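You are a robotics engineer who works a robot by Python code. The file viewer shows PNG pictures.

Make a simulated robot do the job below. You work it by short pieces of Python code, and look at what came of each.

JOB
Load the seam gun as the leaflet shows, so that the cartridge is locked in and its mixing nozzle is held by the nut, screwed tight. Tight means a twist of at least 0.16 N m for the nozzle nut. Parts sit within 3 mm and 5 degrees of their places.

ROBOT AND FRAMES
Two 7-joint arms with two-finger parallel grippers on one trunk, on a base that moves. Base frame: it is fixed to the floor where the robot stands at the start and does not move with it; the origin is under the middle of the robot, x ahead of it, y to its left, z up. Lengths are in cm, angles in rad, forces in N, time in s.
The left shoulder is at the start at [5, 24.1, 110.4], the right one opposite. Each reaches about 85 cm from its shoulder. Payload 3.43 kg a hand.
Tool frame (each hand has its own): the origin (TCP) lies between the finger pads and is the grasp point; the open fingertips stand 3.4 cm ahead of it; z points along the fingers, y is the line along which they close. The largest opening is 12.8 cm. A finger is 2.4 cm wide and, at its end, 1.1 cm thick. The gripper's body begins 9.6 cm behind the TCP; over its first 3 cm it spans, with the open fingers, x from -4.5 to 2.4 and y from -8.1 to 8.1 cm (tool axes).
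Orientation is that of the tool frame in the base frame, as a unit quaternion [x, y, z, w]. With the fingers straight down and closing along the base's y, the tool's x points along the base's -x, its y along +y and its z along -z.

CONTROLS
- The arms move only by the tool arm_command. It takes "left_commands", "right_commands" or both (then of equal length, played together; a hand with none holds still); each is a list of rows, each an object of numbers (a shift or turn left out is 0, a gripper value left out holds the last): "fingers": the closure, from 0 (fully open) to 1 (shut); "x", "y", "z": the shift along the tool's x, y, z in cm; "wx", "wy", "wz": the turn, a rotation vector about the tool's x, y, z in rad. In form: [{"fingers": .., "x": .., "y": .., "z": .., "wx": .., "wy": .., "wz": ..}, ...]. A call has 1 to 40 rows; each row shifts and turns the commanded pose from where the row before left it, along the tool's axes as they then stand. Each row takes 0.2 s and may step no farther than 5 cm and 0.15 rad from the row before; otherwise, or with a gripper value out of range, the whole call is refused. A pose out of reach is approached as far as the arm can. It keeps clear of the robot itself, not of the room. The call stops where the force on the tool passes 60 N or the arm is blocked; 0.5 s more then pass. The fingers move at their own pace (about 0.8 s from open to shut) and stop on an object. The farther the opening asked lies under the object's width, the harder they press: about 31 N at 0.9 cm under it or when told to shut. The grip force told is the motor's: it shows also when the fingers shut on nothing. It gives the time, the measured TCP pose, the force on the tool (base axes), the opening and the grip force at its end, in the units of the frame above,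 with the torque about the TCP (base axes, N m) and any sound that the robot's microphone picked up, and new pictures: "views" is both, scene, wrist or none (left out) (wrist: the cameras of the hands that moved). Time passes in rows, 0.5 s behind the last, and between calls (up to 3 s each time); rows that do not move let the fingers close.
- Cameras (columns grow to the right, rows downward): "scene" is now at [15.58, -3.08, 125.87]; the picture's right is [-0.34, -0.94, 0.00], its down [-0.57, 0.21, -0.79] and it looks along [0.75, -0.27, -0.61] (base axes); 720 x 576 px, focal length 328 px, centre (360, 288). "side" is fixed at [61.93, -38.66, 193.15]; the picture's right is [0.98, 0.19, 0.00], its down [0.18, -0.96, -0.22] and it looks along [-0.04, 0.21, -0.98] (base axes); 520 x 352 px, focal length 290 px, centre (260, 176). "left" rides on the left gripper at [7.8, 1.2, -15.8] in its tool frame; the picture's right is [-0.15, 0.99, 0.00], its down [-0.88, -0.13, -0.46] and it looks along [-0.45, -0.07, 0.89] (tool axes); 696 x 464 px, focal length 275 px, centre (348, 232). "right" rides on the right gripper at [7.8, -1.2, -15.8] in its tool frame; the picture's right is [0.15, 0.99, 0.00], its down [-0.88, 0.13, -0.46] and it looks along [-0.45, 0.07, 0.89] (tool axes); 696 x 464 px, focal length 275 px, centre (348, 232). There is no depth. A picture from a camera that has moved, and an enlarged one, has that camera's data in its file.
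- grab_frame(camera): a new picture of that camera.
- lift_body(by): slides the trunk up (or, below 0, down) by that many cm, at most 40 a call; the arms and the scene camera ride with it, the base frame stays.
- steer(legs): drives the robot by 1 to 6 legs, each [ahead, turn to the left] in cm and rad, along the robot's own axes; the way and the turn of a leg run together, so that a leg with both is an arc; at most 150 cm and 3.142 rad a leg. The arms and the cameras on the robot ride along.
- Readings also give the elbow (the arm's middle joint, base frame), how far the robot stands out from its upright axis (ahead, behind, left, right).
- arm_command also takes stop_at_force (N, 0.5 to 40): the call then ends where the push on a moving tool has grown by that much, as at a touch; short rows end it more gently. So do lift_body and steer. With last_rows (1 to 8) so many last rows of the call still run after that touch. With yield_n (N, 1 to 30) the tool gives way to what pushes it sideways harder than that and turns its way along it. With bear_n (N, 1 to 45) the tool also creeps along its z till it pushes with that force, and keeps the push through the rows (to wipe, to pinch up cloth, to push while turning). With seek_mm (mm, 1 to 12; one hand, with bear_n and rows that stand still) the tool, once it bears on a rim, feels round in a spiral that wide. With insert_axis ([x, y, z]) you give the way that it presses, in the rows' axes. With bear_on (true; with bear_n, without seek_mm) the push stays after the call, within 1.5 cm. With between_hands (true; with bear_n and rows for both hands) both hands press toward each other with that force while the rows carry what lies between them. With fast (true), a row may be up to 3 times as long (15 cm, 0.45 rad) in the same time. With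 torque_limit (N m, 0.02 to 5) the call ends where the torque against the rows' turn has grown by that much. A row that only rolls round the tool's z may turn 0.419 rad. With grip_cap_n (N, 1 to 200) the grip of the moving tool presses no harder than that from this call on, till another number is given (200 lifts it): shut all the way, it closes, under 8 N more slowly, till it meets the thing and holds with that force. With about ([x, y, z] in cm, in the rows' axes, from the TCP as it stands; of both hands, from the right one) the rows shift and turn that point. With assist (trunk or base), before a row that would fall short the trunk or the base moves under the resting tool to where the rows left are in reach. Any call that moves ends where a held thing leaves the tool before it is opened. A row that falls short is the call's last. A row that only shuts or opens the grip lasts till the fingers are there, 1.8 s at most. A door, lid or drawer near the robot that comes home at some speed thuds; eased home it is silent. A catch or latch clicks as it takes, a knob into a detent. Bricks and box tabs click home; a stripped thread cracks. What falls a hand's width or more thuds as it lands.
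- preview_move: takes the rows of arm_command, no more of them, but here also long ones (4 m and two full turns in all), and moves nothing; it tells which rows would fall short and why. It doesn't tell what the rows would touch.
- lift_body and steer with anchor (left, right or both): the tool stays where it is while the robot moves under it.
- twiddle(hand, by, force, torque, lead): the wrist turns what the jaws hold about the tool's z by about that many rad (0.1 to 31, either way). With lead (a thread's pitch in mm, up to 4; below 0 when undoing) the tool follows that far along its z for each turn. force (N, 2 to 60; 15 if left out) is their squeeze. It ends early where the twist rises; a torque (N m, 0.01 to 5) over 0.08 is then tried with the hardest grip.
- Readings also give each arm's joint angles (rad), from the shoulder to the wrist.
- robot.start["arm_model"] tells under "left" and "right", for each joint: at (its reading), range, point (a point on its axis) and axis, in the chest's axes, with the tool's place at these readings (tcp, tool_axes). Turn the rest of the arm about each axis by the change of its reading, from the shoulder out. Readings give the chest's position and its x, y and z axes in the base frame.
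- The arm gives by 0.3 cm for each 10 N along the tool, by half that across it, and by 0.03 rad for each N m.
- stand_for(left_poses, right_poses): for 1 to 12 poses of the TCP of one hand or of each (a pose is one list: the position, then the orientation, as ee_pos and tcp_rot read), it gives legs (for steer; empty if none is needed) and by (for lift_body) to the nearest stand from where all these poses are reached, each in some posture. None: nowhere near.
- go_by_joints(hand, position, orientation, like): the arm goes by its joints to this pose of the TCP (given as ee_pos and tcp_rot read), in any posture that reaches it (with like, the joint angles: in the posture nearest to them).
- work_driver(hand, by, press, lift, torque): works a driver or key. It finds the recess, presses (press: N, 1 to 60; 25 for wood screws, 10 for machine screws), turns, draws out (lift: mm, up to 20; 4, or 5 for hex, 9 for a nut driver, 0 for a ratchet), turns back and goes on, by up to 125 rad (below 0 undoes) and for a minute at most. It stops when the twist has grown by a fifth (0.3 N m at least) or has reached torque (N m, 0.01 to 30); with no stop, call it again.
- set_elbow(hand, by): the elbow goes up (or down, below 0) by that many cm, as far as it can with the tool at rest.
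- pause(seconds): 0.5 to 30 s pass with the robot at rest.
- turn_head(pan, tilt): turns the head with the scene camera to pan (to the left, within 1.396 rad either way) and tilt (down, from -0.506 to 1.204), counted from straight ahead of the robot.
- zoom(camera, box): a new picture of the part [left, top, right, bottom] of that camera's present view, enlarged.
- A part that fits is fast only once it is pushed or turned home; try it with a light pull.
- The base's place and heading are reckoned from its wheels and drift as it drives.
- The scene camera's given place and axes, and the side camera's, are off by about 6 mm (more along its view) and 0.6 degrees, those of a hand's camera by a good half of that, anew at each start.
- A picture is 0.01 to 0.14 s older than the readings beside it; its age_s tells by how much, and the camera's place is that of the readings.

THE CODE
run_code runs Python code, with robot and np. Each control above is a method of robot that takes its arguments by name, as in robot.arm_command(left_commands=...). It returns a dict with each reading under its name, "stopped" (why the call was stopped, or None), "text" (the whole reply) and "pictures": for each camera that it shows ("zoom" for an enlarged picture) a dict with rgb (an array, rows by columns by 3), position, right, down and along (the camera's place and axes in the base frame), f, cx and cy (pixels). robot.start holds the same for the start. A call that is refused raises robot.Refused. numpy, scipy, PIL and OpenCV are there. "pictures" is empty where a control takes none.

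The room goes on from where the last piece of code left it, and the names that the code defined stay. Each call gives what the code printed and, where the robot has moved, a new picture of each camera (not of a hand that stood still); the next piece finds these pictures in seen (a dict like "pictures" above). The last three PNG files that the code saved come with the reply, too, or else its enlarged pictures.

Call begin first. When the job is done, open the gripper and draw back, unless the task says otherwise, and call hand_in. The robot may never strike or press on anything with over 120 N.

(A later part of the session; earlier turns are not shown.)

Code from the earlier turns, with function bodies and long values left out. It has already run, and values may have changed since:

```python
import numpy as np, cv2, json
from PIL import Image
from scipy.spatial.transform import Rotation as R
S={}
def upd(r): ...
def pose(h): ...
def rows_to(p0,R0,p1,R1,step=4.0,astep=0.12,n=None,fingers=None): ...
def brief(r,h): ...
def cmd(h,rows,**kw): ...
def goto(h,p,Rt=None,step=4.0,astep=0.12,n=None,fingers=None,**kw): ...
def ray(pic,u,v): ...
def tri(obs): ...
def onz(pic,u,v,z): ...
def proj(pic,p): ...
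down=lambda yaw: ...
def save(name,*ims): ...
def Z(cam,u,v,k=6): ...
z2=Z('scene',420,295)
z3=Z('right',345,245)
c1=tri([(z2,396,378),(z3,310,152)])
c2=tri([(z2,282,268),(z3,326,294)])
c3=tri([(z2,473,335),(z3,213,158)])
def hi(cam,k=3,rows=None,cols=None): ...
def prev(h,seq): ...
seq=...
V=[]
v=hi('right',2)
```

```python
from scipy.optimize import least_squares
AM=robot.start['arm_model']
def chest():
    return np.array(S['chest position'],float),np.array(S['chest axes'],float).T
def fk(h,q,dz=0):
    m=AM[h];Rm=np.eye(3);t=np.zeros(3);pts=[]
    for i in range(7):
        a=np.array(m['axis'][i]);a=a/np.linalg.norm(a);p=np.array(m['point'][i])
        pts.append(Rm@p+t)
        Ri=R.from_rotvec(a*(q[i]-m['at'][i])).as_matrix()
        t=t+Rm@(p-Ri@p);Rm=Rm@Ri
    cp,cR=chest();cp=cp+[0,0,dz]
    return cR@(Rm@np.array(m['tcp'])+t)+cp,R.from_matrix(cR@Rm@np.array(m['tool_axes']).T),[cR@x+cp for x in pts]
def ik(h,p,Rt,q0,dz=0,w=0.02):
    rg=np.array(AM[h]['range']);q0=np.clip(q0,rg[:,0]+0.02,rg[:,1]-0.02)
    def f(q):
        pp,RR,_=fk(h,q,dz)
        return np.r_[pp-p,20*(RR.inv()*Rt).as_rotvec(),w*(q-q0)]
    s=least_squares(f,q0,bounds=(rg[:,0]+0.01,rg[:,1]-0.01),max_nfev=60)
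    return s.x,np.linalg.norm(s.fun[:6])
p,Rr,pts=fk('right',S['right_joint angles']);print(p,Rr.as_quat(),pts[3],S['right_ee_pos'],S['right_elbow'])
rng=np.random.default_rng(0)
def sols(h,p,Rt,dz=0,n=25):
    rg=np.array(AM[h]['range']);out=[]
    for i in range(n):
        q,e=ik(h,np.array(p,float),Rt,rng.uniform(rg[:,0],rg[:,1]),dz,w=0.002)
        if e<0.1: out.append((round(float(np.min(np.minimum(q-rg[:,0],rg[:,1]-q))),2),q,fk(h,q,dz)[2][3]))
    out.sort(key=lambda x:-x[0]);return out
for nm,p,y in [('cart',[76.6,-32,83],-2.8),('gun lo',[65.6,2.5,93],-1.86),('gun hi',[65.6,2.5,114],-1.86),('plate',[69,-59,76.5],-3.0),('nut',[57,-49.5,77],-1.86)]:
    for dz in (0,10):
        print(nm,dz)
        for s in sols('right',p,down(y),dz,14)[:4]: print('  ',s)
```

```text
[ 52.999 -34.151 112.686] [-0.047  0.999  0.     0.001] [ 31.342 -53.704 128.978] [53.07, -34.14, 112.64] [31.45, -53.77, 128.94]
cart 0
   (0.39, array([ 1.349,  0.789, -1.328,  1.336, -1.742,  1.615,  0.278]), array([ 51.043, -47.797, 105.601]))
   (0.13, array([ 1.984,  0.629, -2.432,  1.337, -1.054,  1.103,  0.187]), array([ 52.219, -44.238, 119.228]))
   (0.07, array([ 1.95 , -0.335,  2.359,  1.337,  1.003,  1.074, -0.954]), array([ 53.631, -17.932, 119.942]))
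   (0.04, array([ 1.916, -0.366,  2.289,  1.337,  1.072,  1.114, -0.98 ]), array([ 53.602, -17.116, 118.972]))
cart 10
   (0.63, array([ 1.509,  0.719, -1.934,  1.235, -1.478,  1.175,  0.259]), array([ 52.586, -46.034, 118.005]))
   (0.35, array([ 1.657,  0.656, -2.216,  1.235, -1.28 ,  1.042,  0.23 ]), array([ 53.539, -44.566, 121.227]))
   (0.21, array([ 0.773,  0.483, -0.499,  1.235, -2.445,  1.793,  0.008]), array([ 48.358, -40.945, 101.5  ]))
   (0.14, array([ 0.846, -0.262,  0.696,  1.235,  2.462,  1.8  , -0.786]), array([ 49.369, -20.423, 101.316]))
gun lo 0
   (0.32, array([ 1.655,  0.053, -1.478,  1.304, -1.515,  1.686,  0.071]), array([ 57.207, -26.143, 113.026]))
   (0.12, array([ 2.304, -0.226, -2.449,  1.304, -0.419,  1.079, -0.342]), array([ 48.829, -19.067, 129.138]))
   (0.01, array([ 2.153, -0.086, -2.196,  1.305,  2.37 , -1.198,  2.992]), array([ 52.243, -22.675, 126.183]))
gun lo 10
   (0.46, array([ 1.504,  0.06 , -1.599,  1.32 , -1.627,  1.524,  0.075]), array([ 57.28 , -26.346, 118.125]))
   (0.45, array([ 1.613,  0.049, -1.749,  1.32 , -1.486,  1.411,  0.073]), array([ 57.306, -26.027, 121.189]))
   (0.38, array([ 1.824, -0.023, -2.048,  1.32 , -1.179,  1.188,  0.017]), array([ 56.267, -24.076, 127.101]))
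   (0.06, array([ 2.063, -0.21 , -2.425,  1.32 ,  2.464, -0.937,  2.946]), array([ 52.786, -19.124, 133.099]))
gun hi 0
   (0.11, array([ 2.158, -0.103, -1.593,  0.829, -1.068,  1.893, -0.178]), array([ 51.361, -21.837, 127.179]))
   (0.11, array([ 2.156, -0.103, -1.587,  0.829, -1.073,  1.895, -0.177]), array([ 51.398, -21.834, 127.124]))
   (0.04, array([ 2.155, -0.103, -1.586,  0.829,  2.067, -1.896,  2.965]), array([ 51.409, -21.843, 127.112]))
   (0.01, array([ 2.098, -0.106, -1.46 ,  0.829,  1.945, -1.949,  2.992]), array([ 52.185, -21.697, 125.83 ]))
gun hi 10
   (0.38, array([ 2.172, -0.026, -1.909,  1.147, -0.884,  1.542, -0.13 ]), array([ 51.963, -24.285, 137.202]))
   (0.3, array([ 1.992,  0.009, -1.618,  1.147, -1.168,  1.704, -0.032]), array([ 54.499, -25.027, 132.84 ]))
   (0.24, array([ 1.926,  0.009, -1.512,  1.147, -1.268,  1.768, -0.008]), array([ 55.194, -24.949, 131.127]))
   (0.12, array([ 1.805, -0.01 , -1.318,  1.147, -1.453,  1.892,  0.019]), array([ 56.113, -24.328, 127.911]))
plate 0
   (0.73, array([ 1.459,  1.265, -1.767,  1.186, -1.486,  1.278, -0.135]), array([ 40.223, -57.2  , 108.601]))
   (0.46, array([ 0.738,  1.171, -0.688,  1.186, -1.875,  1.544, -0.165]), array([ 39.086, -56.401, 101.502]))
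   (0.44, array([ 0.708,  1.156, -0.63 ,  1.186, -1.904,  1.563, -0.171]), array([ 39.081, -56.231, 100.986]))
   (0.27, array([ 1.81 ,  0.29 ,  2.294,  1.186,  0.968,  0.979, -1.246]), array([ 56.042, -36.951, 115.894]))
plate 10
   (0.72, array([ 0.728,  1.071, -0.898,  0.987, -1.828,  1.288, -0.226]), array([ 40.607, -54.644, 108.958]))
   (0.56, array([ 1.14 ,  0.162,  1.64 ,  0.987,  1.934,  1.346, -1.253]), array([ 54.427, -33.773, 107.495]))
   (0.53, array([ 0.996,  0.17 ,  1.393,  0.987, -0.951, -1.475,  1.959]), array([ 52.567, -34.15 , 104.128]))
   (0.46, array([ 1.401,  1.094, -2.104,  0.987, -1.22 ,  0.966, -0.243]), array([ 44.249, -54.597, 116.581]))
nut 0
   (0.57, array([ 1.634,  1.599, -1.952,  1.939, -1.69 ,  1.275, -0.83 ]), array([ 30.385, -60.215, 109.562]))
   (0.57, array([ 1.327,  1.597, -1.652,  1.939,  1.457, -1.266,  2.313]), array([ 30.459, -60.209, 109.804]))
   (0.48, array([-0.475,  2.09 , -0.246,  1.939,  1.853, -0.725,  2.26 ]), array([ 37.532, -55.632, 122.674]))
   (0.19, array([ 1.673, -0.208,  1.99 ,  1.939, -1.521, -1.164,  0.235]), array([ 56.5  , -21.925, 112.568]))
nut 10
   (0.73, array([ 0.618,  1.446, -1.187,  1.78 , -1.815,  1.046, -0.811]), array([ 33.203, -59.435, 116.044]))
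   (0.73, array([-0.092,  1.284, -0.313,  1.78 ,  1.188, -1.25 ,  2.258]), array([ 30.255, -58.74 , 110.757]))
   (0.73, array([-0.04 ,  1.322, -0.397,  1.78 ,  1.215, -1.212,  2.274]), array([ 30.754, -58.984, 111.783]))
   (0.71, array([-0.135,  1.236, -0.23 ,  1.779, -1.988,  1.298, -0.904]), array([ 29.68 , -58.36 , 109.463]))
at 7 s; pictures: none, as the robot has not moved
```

```python
r=upd(robot.lift_body(by=9));brief(r,'right')
Rt=down(-0.3);pt=np.array([62,-36,114.])
q,e=ik('right',pt,Rt,np.array([1.9,1.0,-1.9,1.7,-1.3,1.5,-1.5]));print(q,e,fk('right',q)[2][3])
r=upd(robot.go_by_joints(hand='right',position=pt.tolist(),orientation=Rt.as_quat().tolist(),like=q.tolist()));print(r['text'])
```

```text
t 8.9 stopped None | pos [53.02, -34.02, 121.52] rot [-0.046, 0.999, 0.0, 0.0] F [0.3, 0.0, -0.4] M [0.0, 0.02, -0.01] w 12.82 g 0.1
[ 2.181  1.134 -1.725  1.821 -1.215  1.891 -2.022] 1.4499938986977016e-05 [ 41.351 -55.364 127.498]
time: 13.5
left_ee_pos: [48.03, 27.3, 121.13]
left_tcp_rot: [-0.048, 0.999, 0.0, 0.0]
left_wrist_force: [-0.4, -0.4, -0.8]
left_moment: [0.01, 0.0, 0.01]
left_width: 12.81
left_grasp_force: 0.1
left_joint angles: [2.416, 1.119, -1.676, 1.957, -0.946, 2.019, -2.178]
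left_elbow: [29.73, 46.46, 130.79]
right_ee_pos: [62.05, -35.93, 114.14]
right_tcp_rot: [0.15, 0.989, 0.001, 0.0]
right_wrist_force: [0.2, 0.4, 0.0]
right_moment: [-0.01, 0.02, -0.01]
right_width: 12.82
right_grasp_force: 0.0
right_joint angles: [2.15, 1.138, -1.688, 1.824, -1.223, 1.902, -2.018]
right_elbow: [41.49, -55.47, 127.12]
trunk travel left (down, up): [-36.4, 3.7]
robot x, y, heading: [18.88, -6.11, 0.098]
stands out: [44.5, 28.0, 57.6, 57.8]
chest position: [19.17, -5.91, 119.26]
chest axes: [[0.9955, 0.0943, 0.0001], [-0.0943, 0.9955, 0.0001], [-0.0001, -0.0001, 1.0]]
head pan, tilt: [-0.349, 0.798]
at 14 s; pictures: scene, right, left, side
```

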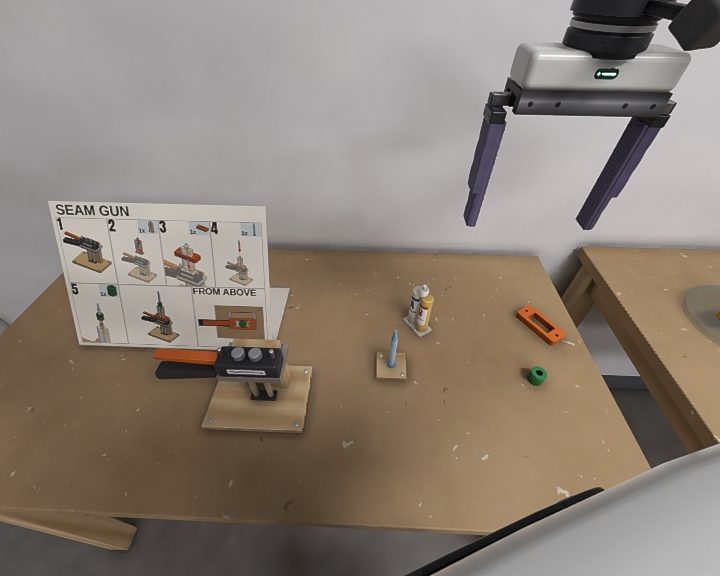

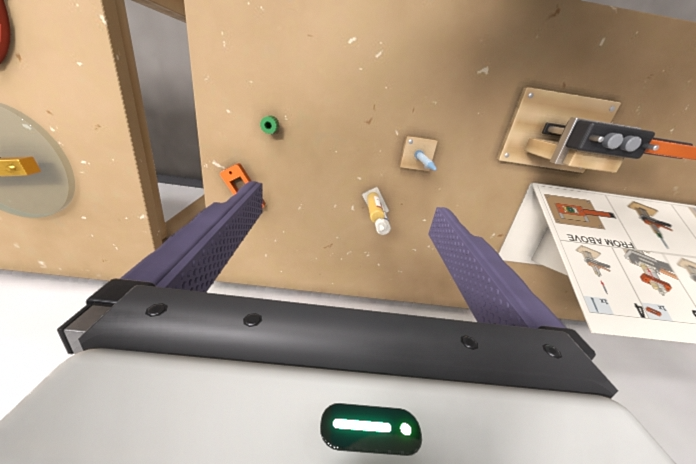

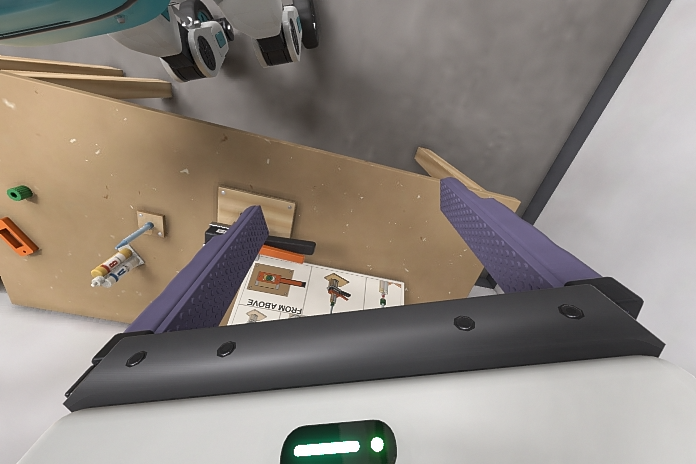

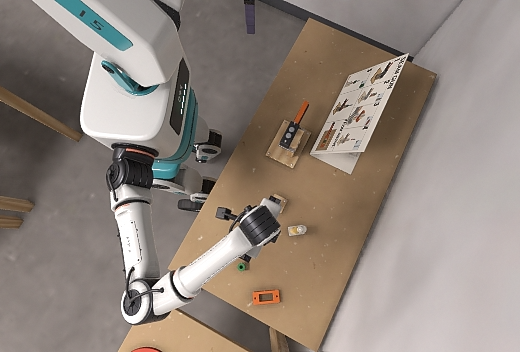

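```python
print('leaflet TR',tri([(seen['scene'],266,207),(seen['side'],360,152)]),'BR',tri([(seen['scene'],265,346),(seen['side'],310,153)]))
V=[hi('right',3,rows=[0,1])]
for p,y in [([67,-32,97],-0.1),([70,-30,97],-1.1),([70,-30,97],-2.1),([72,-33,97],-3.0),([64,-50,92],-2.6),([62,-50,92],-1.0)]:
    r=goto('right',p,down(y))
    print(S['right_joint angles'],S['chest position'])
    if r['stopped']: break
    upd(robot.pause(seconds=0.5))
    V.append(hi('right',3,rows=[0,1]))
ims=[cv2.resize(v['rgb'][:928],None,fx=1/3,fy=1/3,interpolation=cv2.INTER_AREA) for v in V[1:]]
save('a.png',np.vstack([np.hstack(ims[i:i+2]) for i in (0,2,4)]))
```

```text
leaflet TR (array([ 89.128,  -4.144, 101.112]), [0.2, 0.2]) BR (array([75.907,  0.968, 77.369]), [0.84, 0.84])
tile off 2 0 0.40000000000009095 0.0 823.6
t 15.0 stopped None | pos [66.88, -32.1, 96.81] rot [0.048, 0.999, -0.002, -0.001] F [-0.2, -0.5, 0.5] M [0.01, -0.02, 0.01] w 12.82 g 0.0
[1.829, 1.035, -1.862, 1.827, -1.463, 1.477, -2.182] [19.17, -5.89, 119.21]
tile off 2 0 0.40000000000009095 0.0 823.6
t 17.7 stopped None | pos [70.12, -29.92, 96.88] rot [0.525, 0.851, 0.0, 0.0] F [0.7, -0.4, -0.2] M [0.02, 0.01, 0.0] w 12.82 g 0.1
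[1.831, 0.906, -1.88, 1.681, -1.422, 1.454, -1.203] [19.17, -5.95, 119.03]
tile off 2 0 0.40000000000009095 0.0 823.6
t 20.3 stopped None | pos [69.99, -30.11, 97.07] rot [0.869, 0.495, -0.001, 0.0] F [-0.5, -0.2, 0.4] M [-0.04, 0.02, 0.01] w 12.82 g 0.1
[1.834, 0.913, -1.894, 1.682, -1.421, 1.443, -0.208] [19.24, -5.9, 119.48]
tile off 2 0 0.40000000000009095 0.0 823.6
t 22.8 stopped None | pos [71.85, -32.93, 96.94] rot [0.997, 0.072, -0.001, -0.003] F [-0.6, 0.1, 0.7] M [0.03, 0.0, -0.02] w 12.82 g 0.0
[1.857, 0.923, -1.936, 1.587, -1.396, 1.433, 0.569] [19.25, -5.97, 119.27]
tile off 2 0 0.40000000000009095 0.0 823.6
t 24.7 stopped None | pos [64.09, -50.1, 92.08] rot [0.963, 0.269, 0.004, -0.001] F [1.0, 0.1, -0.3] M [-0.02, -0.04, -0.01] w 12.82 g 0.0
[1.812, 1.429, -1.955, 1.714, -1.559, 1.415, -0.173] [19.26, -5.97, 119.27]
tile off 2 0 0.40000000000009095 0.0 823.6
t 28.4 stopped None | pos [61.9, -49.9, 91.93] rot [0.481, 0.876, -0.001, -0.005] F [0.5, 0.5, -0.4] M [0.03, -0.01, -0.03] w 12.82 g 0.1
[1.724, 1.485, -1.855, 1.785, -1.58, 1.445, -1.744] [19.25, -5.97, 119.27]
tile off 2 0 0.40000000000009095 0.0 823.6
at 29 s; pictures: scene, right, side, a.png
```

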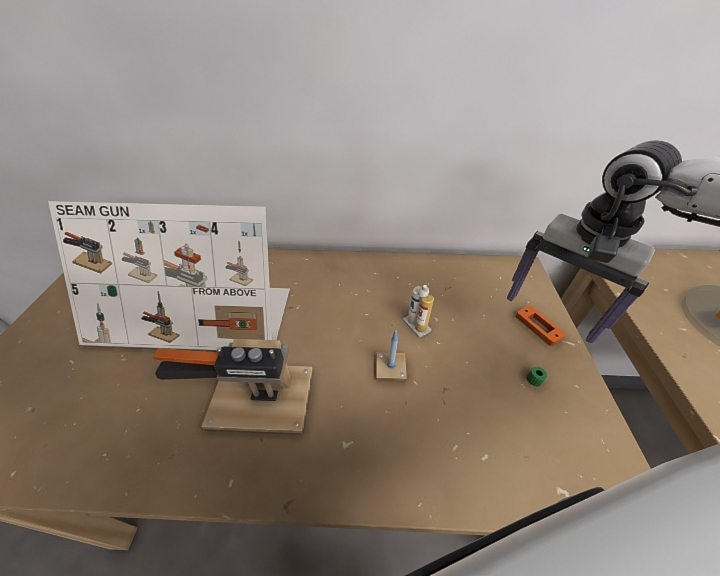

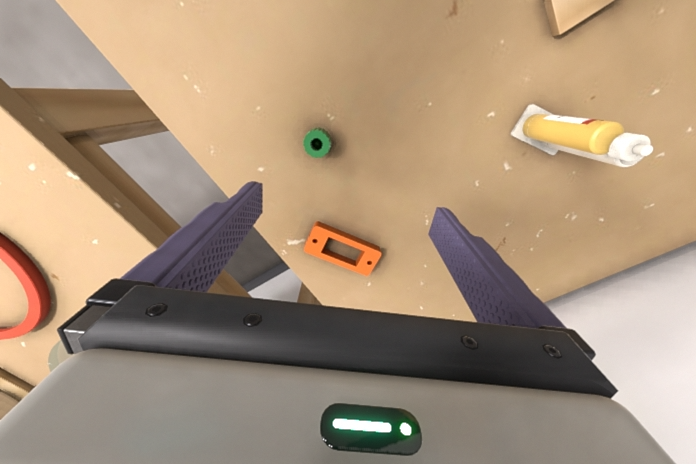

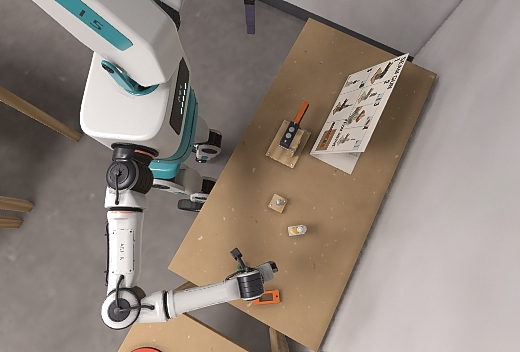

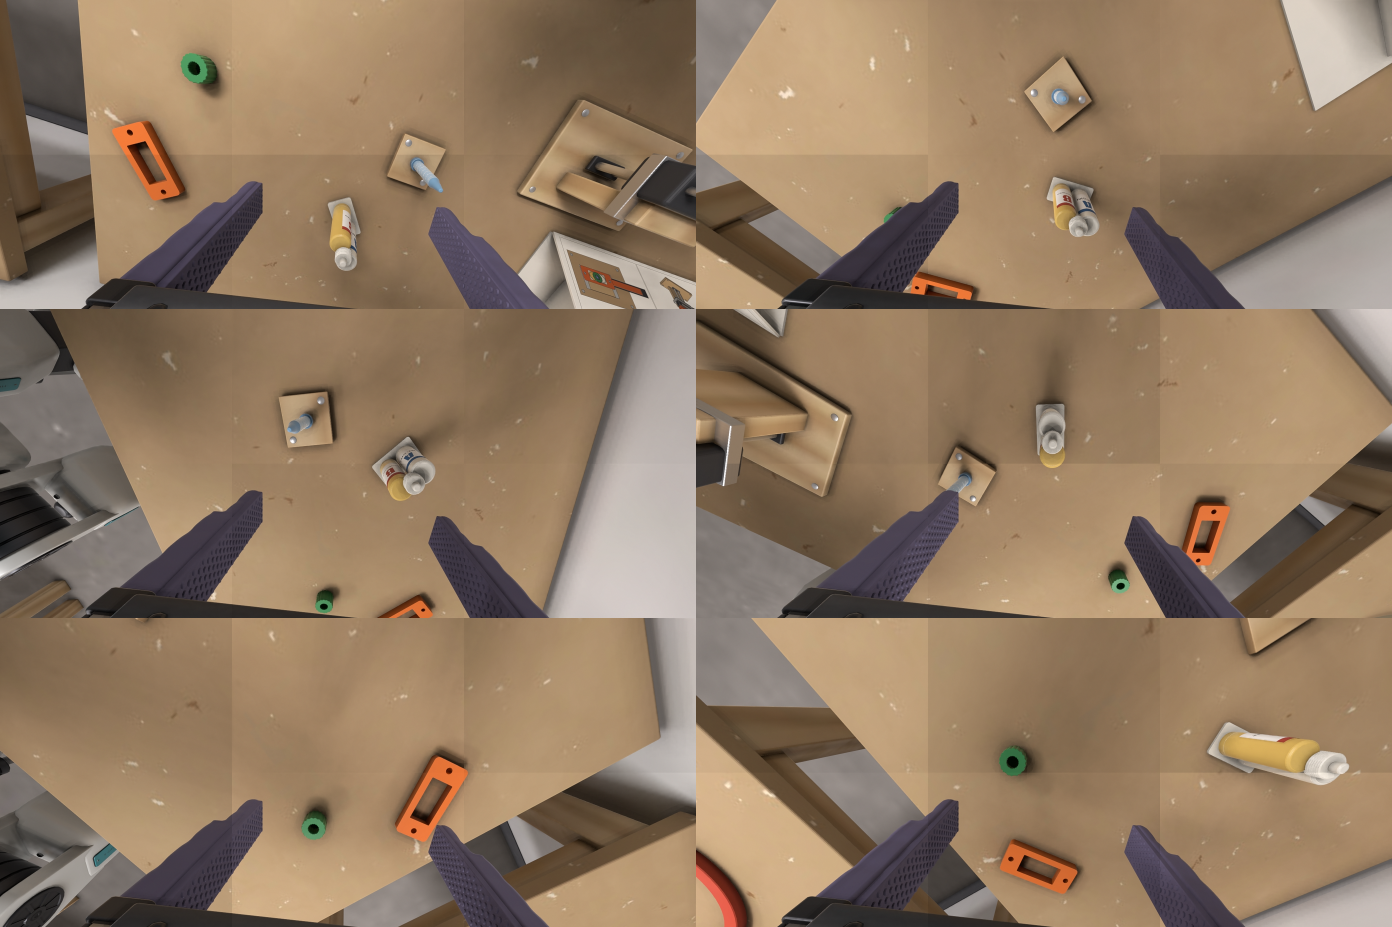

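```python
def hi(cam,k=3,rows=None,cols=None):
    W,H={'scene':(720,576),'side':(520,352),'left':(696,464),'right':(696,464)}[cam]
    rows=rows or range(k); cols=cols or range(k)
    out=np.zeros((H*k,W*k,3),np.uint8);base=None;cx=[];cy=[]
    for j in rows:
        for i in cols:
            z=robot.zoom(camera=cam,box=[W*i/k,H*j/k,W*(i+1)/k,H*(j+1)/k])['pictures']['zoom']
            out[j*H:(j+1)*H,i*W:(i+1)*W]=z['rgb'];base=dict(z);cx.append(z['cx']+i*W);cy.append(z['cy']+j*H)
    base['cx']=np.mean(cx);base['cy']=np.mean(cy)
    base['rgb']=out;base['cam']=cam
    if cam in('left','right'): base['tcp']=pose(cam)
    return base
print(V[1]['cx'],V[1]['cy'],V[1]['f'])
for v in V: v['cx']=1044.;v['cy']=696.
goto('right',[62,-35,102],down(-1.0))
for p,y in [([62,-10,102],-0.6),([62,2,100],-0.3),([65.6,2.5,100],-1.86),([63,-4,100],-2.9)]:
    r=goto('right',p,down(y))
    print(S['right_joint angles'],S['chest position'],S['right_elbow'])
    if r['stopped']: break
    upd(robot.pause(seconds=0.5))
    V.append(hi('right',3,rows=[0,1]))
print(V[-1]['cx'],V[-1]['cy'])
ims=[cv2.resize(v['rgb'][:928],None,fx=1/3,fy=1/3,interpolation=cv2.INTER_AREA) for v in V[7:]]
save('a.png',np.vstack([np.hstack(ims[i:i+2]) for i in (0,2)]))
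```

```text
1043.8 695.9 823.6
t 30.3 stopped None | pos [61.78, -35.02, 101.79] rot [0.479, 0.878, -0.003, 0.002] F [-0.5, 0.0, -0.7] M [0.02, 0.02, 0.02] w 12.82 g 0.2
t 32.1 stopped None | pos [62.2, -10.08, 102.24] rot [0.296, 0.955, 0.0, 0.0] F [0.1, -0.6, -0.1] M [0.01, -0.05, 0.02] w 12.82 g 0.0
[1.799, 0.482, -1.648, 1.796, -1.365, 1.553, -1.143] [19.17, -5.79, 119.59] [55.27, -39.45, 125.97]
t 33.8 stopped None | pos [61.88, 2.32, 99.73] rot [0.148, 0.989, -0.003, -0.001] F [0.1, -0.8, 0.1] M [-0.02, 0.03, -0.04] w 12.82 g 0.0
[1.751, 0.086, -1.658, 1.473, -1.382, 1.524, -1.377] [19.27, -5.9, 119.28] [57.11, -27.27, 124.6]
t 37.4 stopped None | pos [65.7, 2.39, 100.18] rot [0.803, 0.596, 0.0, 0.002] F [0.7, 0.1, 0.0] M [-0.01, -0.01, -0.01] w 12.82 g 0.1
[1.801, 0.051, -1.751, 1.318, -1.309, 1.473, 0.052] [19.22, -5.82, 119.57] [56.33, -26.18, 126.33]
t 40.1 stopped None | pos [63.0, -4.11, 100.03] rot [0.993, 0.121, -0.001, -0.004] F [0.3, 0.4, -1.5] M [-0.01, 0.01, 0.01] w 12.82 g 0.1
[1.888, 0.272, -1.827, 1.642, -1.271, 1.382, 1.154] [19.22, -5.84, 119.57] [56.14, -33.17, 128.36]
1044.0 695.9499999999999
at 41 s; pictures: scene, right, side, a.png
```

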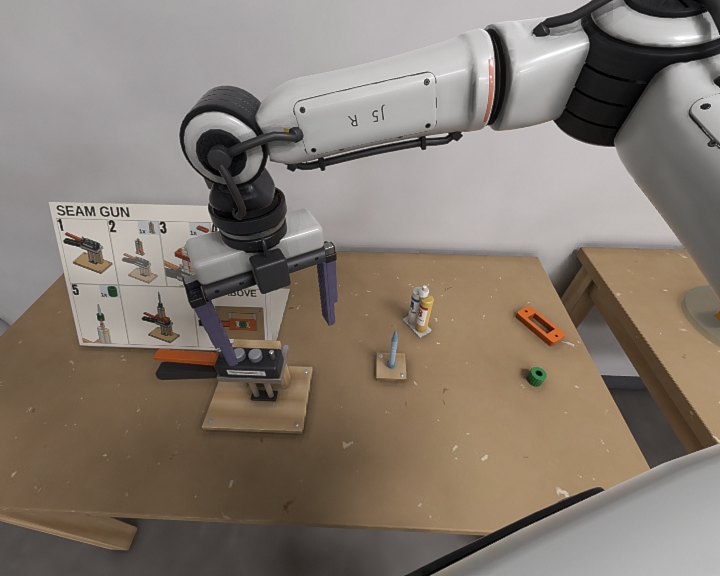

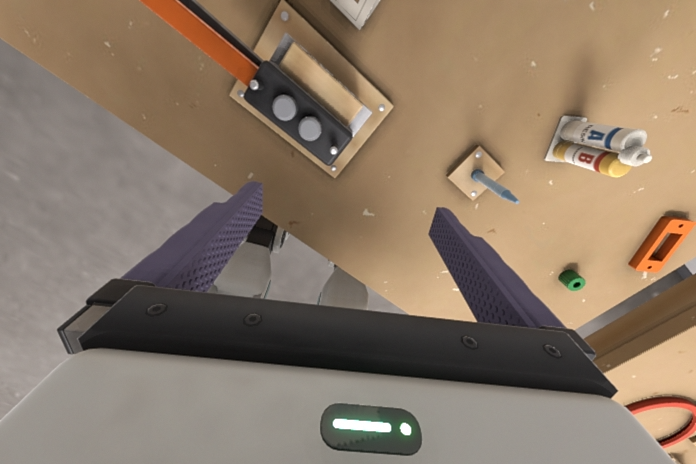

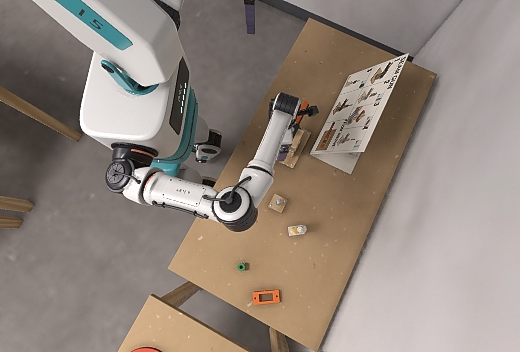

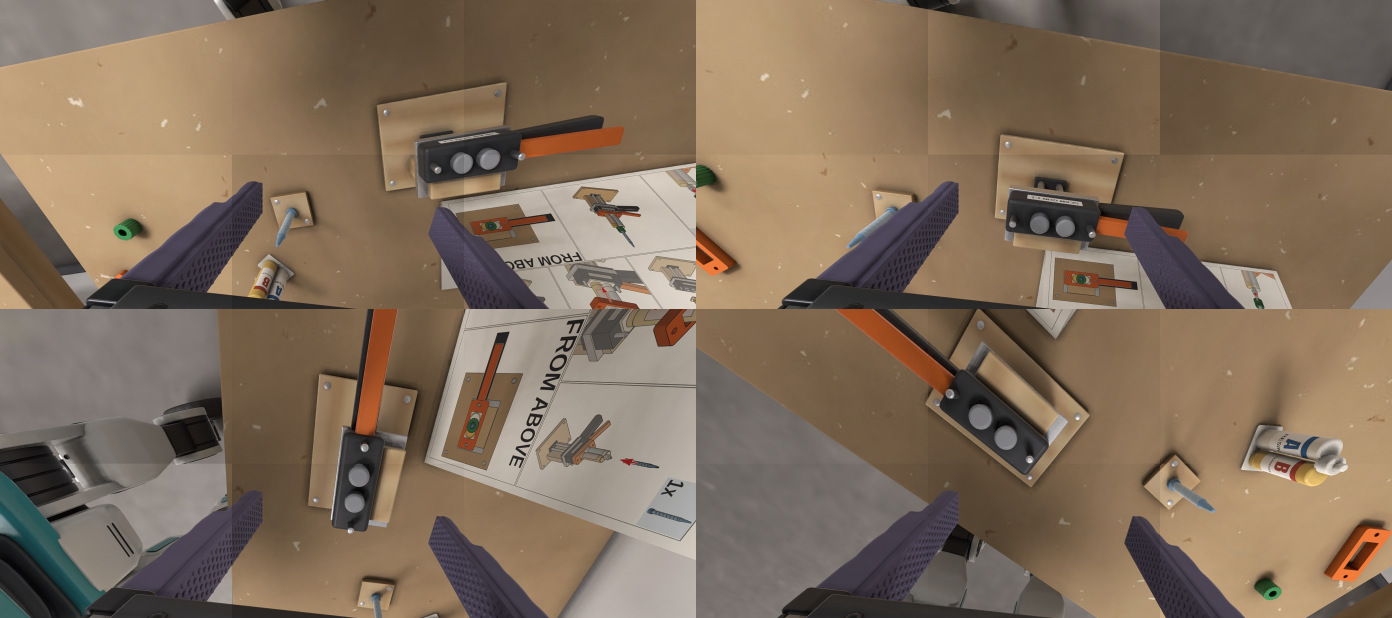

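```python
from scipy import ndimage as ndi
def camRT(pic):
    M=np.array([pic['right'],pic['down'],pic['along']],float).T
    u,s,vt=np.linalg.svd(M);return u@vt,np.array(pic['position'],float)
def mkpic(pic,Rc,pc,fs=1.0):
    o=dict(pic);o['right'],o['down'],o['along']=Rc[:,0],Rc[:,1],Rc[:,2];o['position']=pc;o['f']=pic['f']*fs;return o
def corr(pic,c,d=None):
    Rc,pc=camRT(pic)
    R2=Rc@R.from_rotvec(c[3:6]).as_matrix();p2=pc+Rc@c[:3]
    if d is not None:
        R2=R.from_rotvec(d[3:]).as_matrix()@R2;p2=p2+d[:3]
    return mkpic(pic,R2,p2,1+c[6])
def projN(pic,P):
    q=np.asarray(P,float)-np.array(pic['position']);z=q@np.array(pic['along'])
    return np.stack([pic['cx']+pic['f']*(q@np.array(pic['right']))/z,pic['cy']+pic['f']*(q@np.array(pic['down']))/z],-1)
def ortho(pic,z,x0,x1,y0,y1,res,c=None,ang=0):
    xs=np.arange(x0,x1,res);ys=np.arange(y0,y1,res)
    X,Y=np.meshgrid(xs,ys)
    if c is not None:
        X,Y=c[0]+np.cos(ang)*X-np.sin(ang)*Y,c[1]+np.sin(ang)*X+np.cos(ang)*Y
    uv=projN(pic,np.stack([X,Y,np.full_like(X,z)],-1))-0.5
    return cv2.remap(pic['rgb'],uv[...,0].astype(np.float32),uv[...,1].astype(np.float32),cv2.INTER_LINEAR)
def specks(pic,z=73.0):
    res=0.05;x0,y0=30,-70
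    im=ortho(pic,z,x0,105,y0,35,res).astype(np.float32)
    r_,g_,b_=im[...,0],im[...,1],im[...,2]
    tab=(r_>g_*1.08)&(r_<g_*1.42)&(g_>b_*1.1)&(g_<b_*1.65)&(r_>60)
    L=np.log(b_+5)
    d=cv2.GaussianBlur(L,(0,0),1.5)-cv2.medianBlur(np.clip(b_,0,255).astype(np.uint8),41).astype(np.float32).__add__(5).__pow__(1).astype(np.float32).clip(1).__mul__(1).__truediv__(1).__abs__().__class__(L.shape) if False else cv2.GaussianBlur(L,(0,0),1.5)-np.log(cv2.medianBlur(b_.astype(np.uint8),41).astype(np.float32)+5)
    lab,n=ndi.label(d>0.09);out=[]
    for i,sl in enumerate(ndi.find_objects(lab)):
        m=lab[sl]==i+1;a=m.sum()
        if a<15 or a>900: continue
        yy,xx=np.nonzero(m);yy=yy+sl[0].start;xx=xx+sl[1].start
        cy,cx=int(yy.mean()),int(xx.mean());rad=max(sl[0].stop-sl[0].start,sl[1].stop-sl[1].start)//2+14
        if cy<rad or cx<rad: continue
        sub=tab[cy-rad:cy+rad,cx-rad:cx+rad]|ndi.binary_dilation(lab[cy-rad:cy+rad,cx-rad:cx+rad]==i+1,iterations=3)
        if sub.mean()<0.995: continue
        dv=d[yy,xx]
        if dv.max()<0.15: continue
        w=np.clip(dv-0.5*dv.max(),0,None)
        P=np.array([x0+res*(xx@w)/w.sum(),y0+res*(yy@w)/w.sum(),z])
        out.append((P,projN(pic,P)))
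    return out
def cluster(views,sp,z,tol):
    pts=[(i,uv,onz(views[i],*uv,z)) for i in range(len(views)) for _,uv in sp[i]]
    P=np.array([p[2][:2] for p in pts])
    from scipy.cluster.hierarchy import fcluster,linkage
    lab=fcluster(linkage(P,'complete'),tol,'distance');tr=[]
    for l in set(lab):
        idx=np.nonzero(lab==l)[0];vs=[pts[k][0] for k in idx]
        if len(idx)>=3 and len(set(vs))==len(vs): tr.append([(pts[k][0],pts[k][1]) for k in idx])
    return tr
SP=[specks(v) for v in V];print([len(s) for s in SP])
TR=cluster(V,SP,73.0,1.2);print(len(TR),sum(map(len,TR)))
def ba(views,TR,sig=0.02):
    n=len(views)
    vi=np.array([i for t in TR for i,_ in t]);ti=np.array([k for k,t in enumerate(TR) for _ in t]);UV=np.array([uv for t in TR for _,uv in t])
    def res(x,full=False):
        c=x[:7];zt=x[7];D=x[8:].reshape(n,6);P=np.zeros((len(vi),2))
        for i in range(n):
            p=corr(views[i],c,D[i]);m=vi==i
            d=p['along']+np.outer((UV[m,0]-p['cx'])/p['f'],p['right'])+np.outer((UV[m,1]-p['cy'])/p['f'],p['down'])
            P[m]=(p['position']+d*((zt-p['position'][2])/d[:,2])[:,None])[:,:2]
        M=np.stack([np.bincount(ti,P[:,k])/np.bincount(ti) for k in (0,1)],1)
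        e=(P-M[ti])
        if full: return e,M
        er=e.ravel()/sig;er=np.sign(er)*np.sqrt(2*(np.sqrt(1+er**2)-1))
        return np.r_[er,c[:3]/0.4,c[3:6]/0.007,c[6]/0.003,(D[:,:3]/0.05).ravel(),(D[:,3:]/0.0015).ravel()]
    x0=np.r_[np.zeros(7),73.0,np.zeros(6*n)]
    s=least_squares(res,x0,x_scale=np.r_[[.1]*3,[.003]*4,.1,np.tile([.1]*3+[.003]*3,n)])
    e,M=res(s.x,True);cov=np.linalg.inv(s.jac.T@s.jac)
    print('c',s.x[:3],s.x[3:7]*1000,'zt',s.x[7],'sd',np.sqrt(np.diag(cov))[:8],'med err',np.median(np.linalg.norm(e,axis=1)))
    return s.x[:7],s.x[7],s.x[8:].reshape(n,6),M
CR,ZT,D,M=ba(V,TR)
VC=[corr(v,CR,d) for v,d in zip(V,D)]
TR=cluster(VC,SP,ZT,0.25);print(len(TR),sum(map(len,TR)))
CR,ZT,D,M=ba(V,TR);print(D*[1,1,1,1000,1000,1000])
VC=[corr(v,CR,d) for v,d in zip(V,D)]
```

```text
[52, 32, 38, 31, 38, 27, 25, 48, 38, 13, 33]
59 295
c [-0.02  -0.126 -0.101] [-2.518 -2.005  4.896 -0.926] zt 73.98152061220993 sd [0.021 0.183 0.355 0.001 0.001 0.001 0.001 0.401] med err 0.004611215413036236
60 337
c [-0.02  -0.126 -0.103] [-2.581 -2.007  5.018 -0.812] zt 73.97835501607717 sd [0.021 0.183 0.355 0.001 0.001 0.001 0.001 0.401] med err 0.00435407780926978
[[-0.044 -0.021 -0.034 -0.874 -0.14  -0.553]
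 [-0.042  0.044 -0.015  0.175 -0.639  0.782]
 [ 0.076 -0.002  0.015  0.978  0.095 -1.122]
 [ 0.032 -0.06  -0.061 -0.465  0.184  1.845]
 [ 0.016  0.059  0.08  -0.648  0.618 -0.242]
 [-0.017  0.08  -0.007  0.501  0.256  0.219]
 [-0.024 -0.079 -0.049 -0.067  1.822  0.071]
 [ 0.078  0.027  0.049  0.51  -0.832  0.495]
 [-0.054 -0.007 -0.065 -1.79   0.493 -0.047]
 [-0.029  0.008  0.001  0.402 -0.925 -1.473]
 [ 0.007 -0.049  0.086 -1.881 -0.506 -0.205]]
at 41 s; pictures: none, as the robot has not moved
```

```python
def og(pic,c,z,hw,hh,res=0.02,ang=0,grid=1.0,gain=1.0):
    im=ortho(pic,z,-hw,hw,-hh,hh,res,c=c,ang=ang)
    im=np.clip(im.astype(np.float32)*gain,0,255).astype(np.uint8)[::-1].copy()
    H,W=im.shape[:2];ov=im.copy()
    if grid:
        for gx in np.arange(-np.floor(hw/grid),np.floor(hw/grid)+1)*grid:
            x=int(round((gx+hw)/res));cv2.line(ov,(x,0),(x,H),(0,255,0) if abs(gx)<1e-6 else (0,255,255),1)
        for gy in np.arange(-np.floor(hh/grid),np.floor(hh/grid)+1)*grid:
            y=H-1-int(round((gy+hh)/res));cv2.line(ov,(0,y),(W,y),(0,255,0) if abs(gy)<1e-6 else (0,255,255),1)
    return cv2.addWeighted(im,0.65,ov,0.35,0)
ims=[og(VC[i],(65.6,2.5),90.4,6,2.6,0.018,ang=1.281,gain=1.4) for i in (7,8,9,10)]
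save('a.png',np.vstack([np.hstack(ims[:2]),np.hstack(ims[2:])]))
```

```text
at 41 s; pictures: a.png
```

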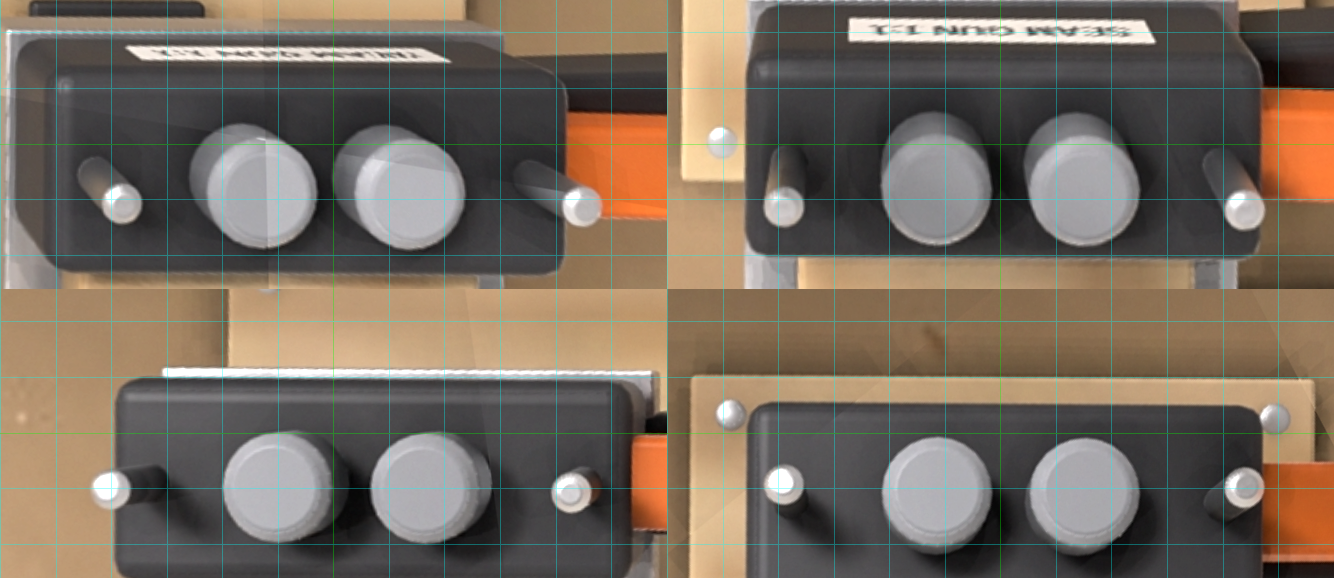

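```python
def og_obs(pic,c,z,hw,hh,res,ang,px,py):
    H=len(np.arange(-hh,hh,res));X=-hw+px*res;Y=-hh+(H-1-py)*res
    P=np.array([c[0]+np.cos(ang)*X-np.sin(ang)*Y,c[1]+np.sin(ang)*X+np.cos(ang)*Y,z])
    return (pic,*proj(pic,P))
def og_tri(pics,c,z,hw,hh,res,ang,pts,ncol=2):
    W=len(np.arange(-hw,hw,res));H=len(np.arange(-hh,hh,res));obs=[]
    for px,py in pts:
        k=int(py//H)*ncol+int(px//W);obs.append(og_obs(pics[k],c,z,hw,hh,res,ang,px%W,py%H))
    return tri(obs)
G=[VC[i] for i in (7,8,9,10)];a=((65.6,2.5),90.4,6,2.6,0.018,1.281)
pinR=og_tri(G,*a,[(122,203),(784,207),(110,490),(783,484)]);pinL=og_tri(G,*a,[(582,206),(1245,211),(571,493),(1244,487)])
pisR=og_tri(G,*a,[(263,194),(936,190),(278,487),(937,492)]);pisL=og_tri(G,*a,[(411,196),(1084,191),(426,489),(1084,493)])
print(pinR,pinL,pisR,pisL,sep='\n')
d=pinL[0]-pinR[0];GA=np.arctan2(d[1],d[0]);GC=(pinL[0]+pinR[0]+pisL[0]+pisR[0])/4
print(np.linalg.norm(d),GA,GC,np.linalg.norm(pisL[0]-pisR[0]))
C=[VC[i] for i in (1,2,3,4)]
ims=[og(p,(76.6,-32),74.35,5,3.5,0.02,ang=0.3255) for p in C]
save('a.png',np.vstack([np.hstack(ims[:2]),np.hstack(ims[2:])]))
ims=[og(p,(76.6,-32),86.5,5,3.5,0.02,ang=0.3255,gain=0.9) for p in C]
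save('b.png',np.vstack([np.hstack(ims[:2]),np.hstack(ims[2:])]))
```

```text
(array([65.44 , -1.505, 90.695]), [0.01, 0.01, 0.02, 0.01])
(array([67.837,  6.335, 90.701]), [0.02, 0.02, 0.02, 0.01])
(array([66.245,  1.128, 90.038]), [0.01, 0.01, 0.01, 0.01])
(array([67.043,  3.704, 90.037]), [0.02, 0.01, 0.01, 0.02])
8.198519295072847 1.2741197531670125 [66.641  2.416 90.368] 2.6966386301375262
at 41 s; pictures: a.png, b.png
```

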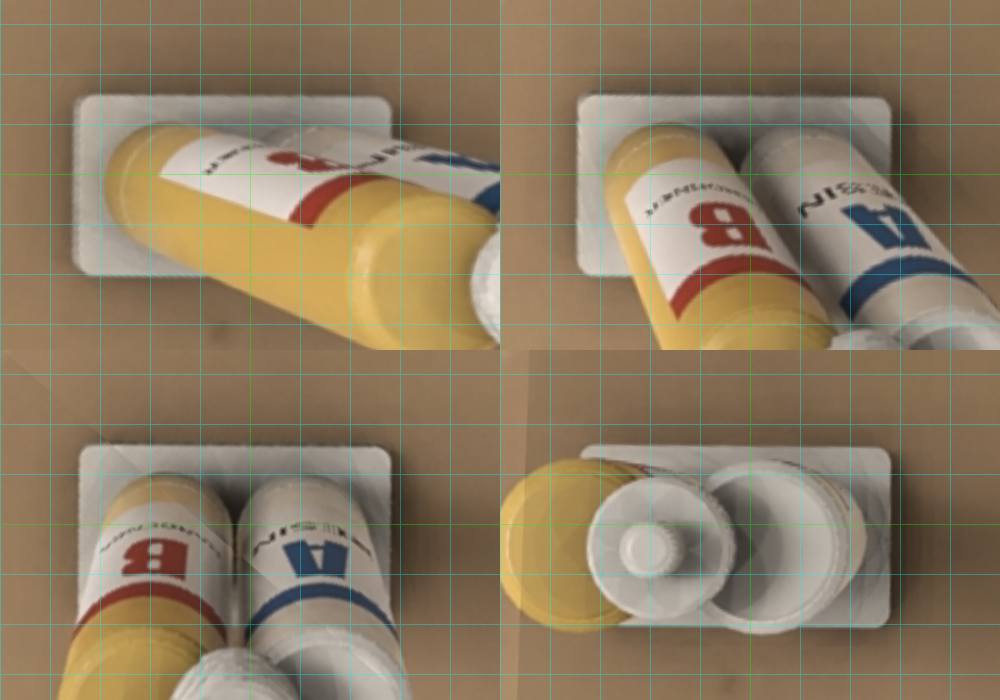

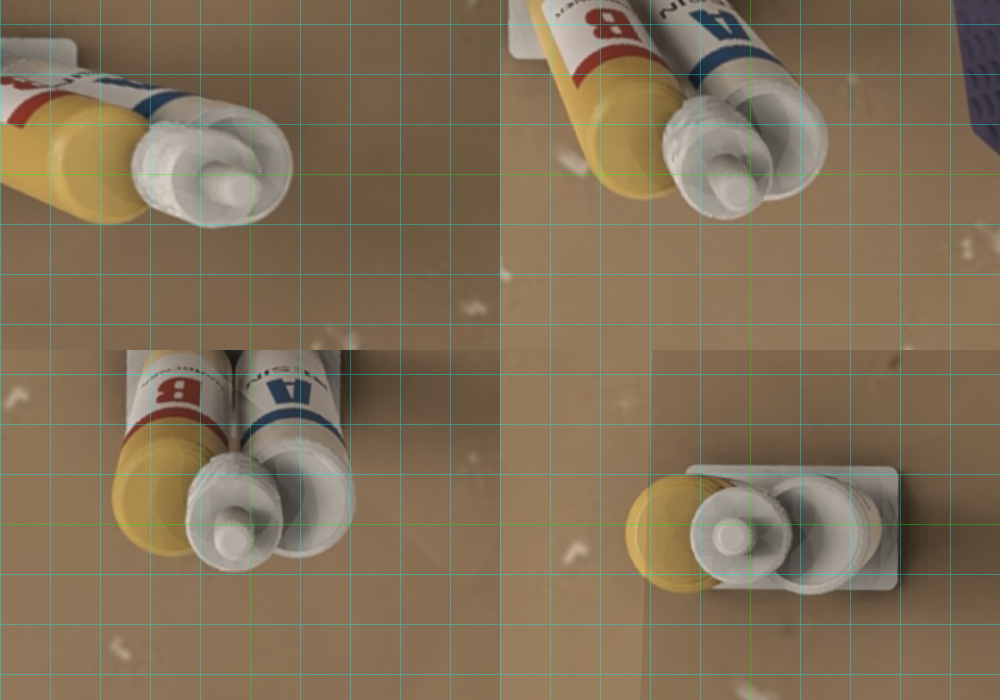

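```python
a=((76.6,-32),86.5,5,3.5,0.02,0.3255)
CT=og_tri(C,*a,[(238,188),(736,191),(234,541),(732,537)]);print('cart tip',CT)
print('neck top',og_tri(C,*a,[(217,181),(725,173),(234,524),(737,536)]))
print('B top',og_tri(C,*a,[(113,168),(650,146),(168,502),(683,534)]))
Pl=[VC[i] for i in (1,4,5,6)]
ims=[og(p,(68.6,-59),75.2,6.5,3.2,0.02,ang=0.28) for p in Pl]
save('a.png',np.vstack([np.hstack(ims[:2]),np.hstack(ims[2:])]))
Nu=[VC[i] for i in (1,4,5,6)]
ims=[og(p,(57.2,-49.6),76.5,3,3,0.02) for p in Nu]
Nz=[VC[i] for i in (1,2,3,7)]
ims2=[og(p,(67.2,-22.7),86.6,3,3,0.02) for p in Nz]
ims3=[og(p,(67.2,-22.7),76.0,3,3,0.02) for p in Nz]
save('b.png',np.vstack([np.hstack(ims),np.hstack(ims2),np.hstack(ims3)]))
ims=[og(VC[i],GC,89.0,6,2.6,0.018,ang=GA,gain=2.0) for i in (7,8,9,10)]
save('c.png',np.vstack([np.hstack(ims[:2]),np.hstack(ims[2:])]))
```

```text
cart tip (array([ 76.369, -32.352,  86.665]), [0.02, 0.01, 0.02, 0.01])
neck top (array([ 76.367, -32.332,  85.93 ]), [0.02, 0.02, 0.03, 0.02])
B top (array([ 75.09 , -32.761,  84.622]), [0.04, 0.09, 0.06, 0.0])
at 41 s; pictures: a.png, b.png, c.png
```

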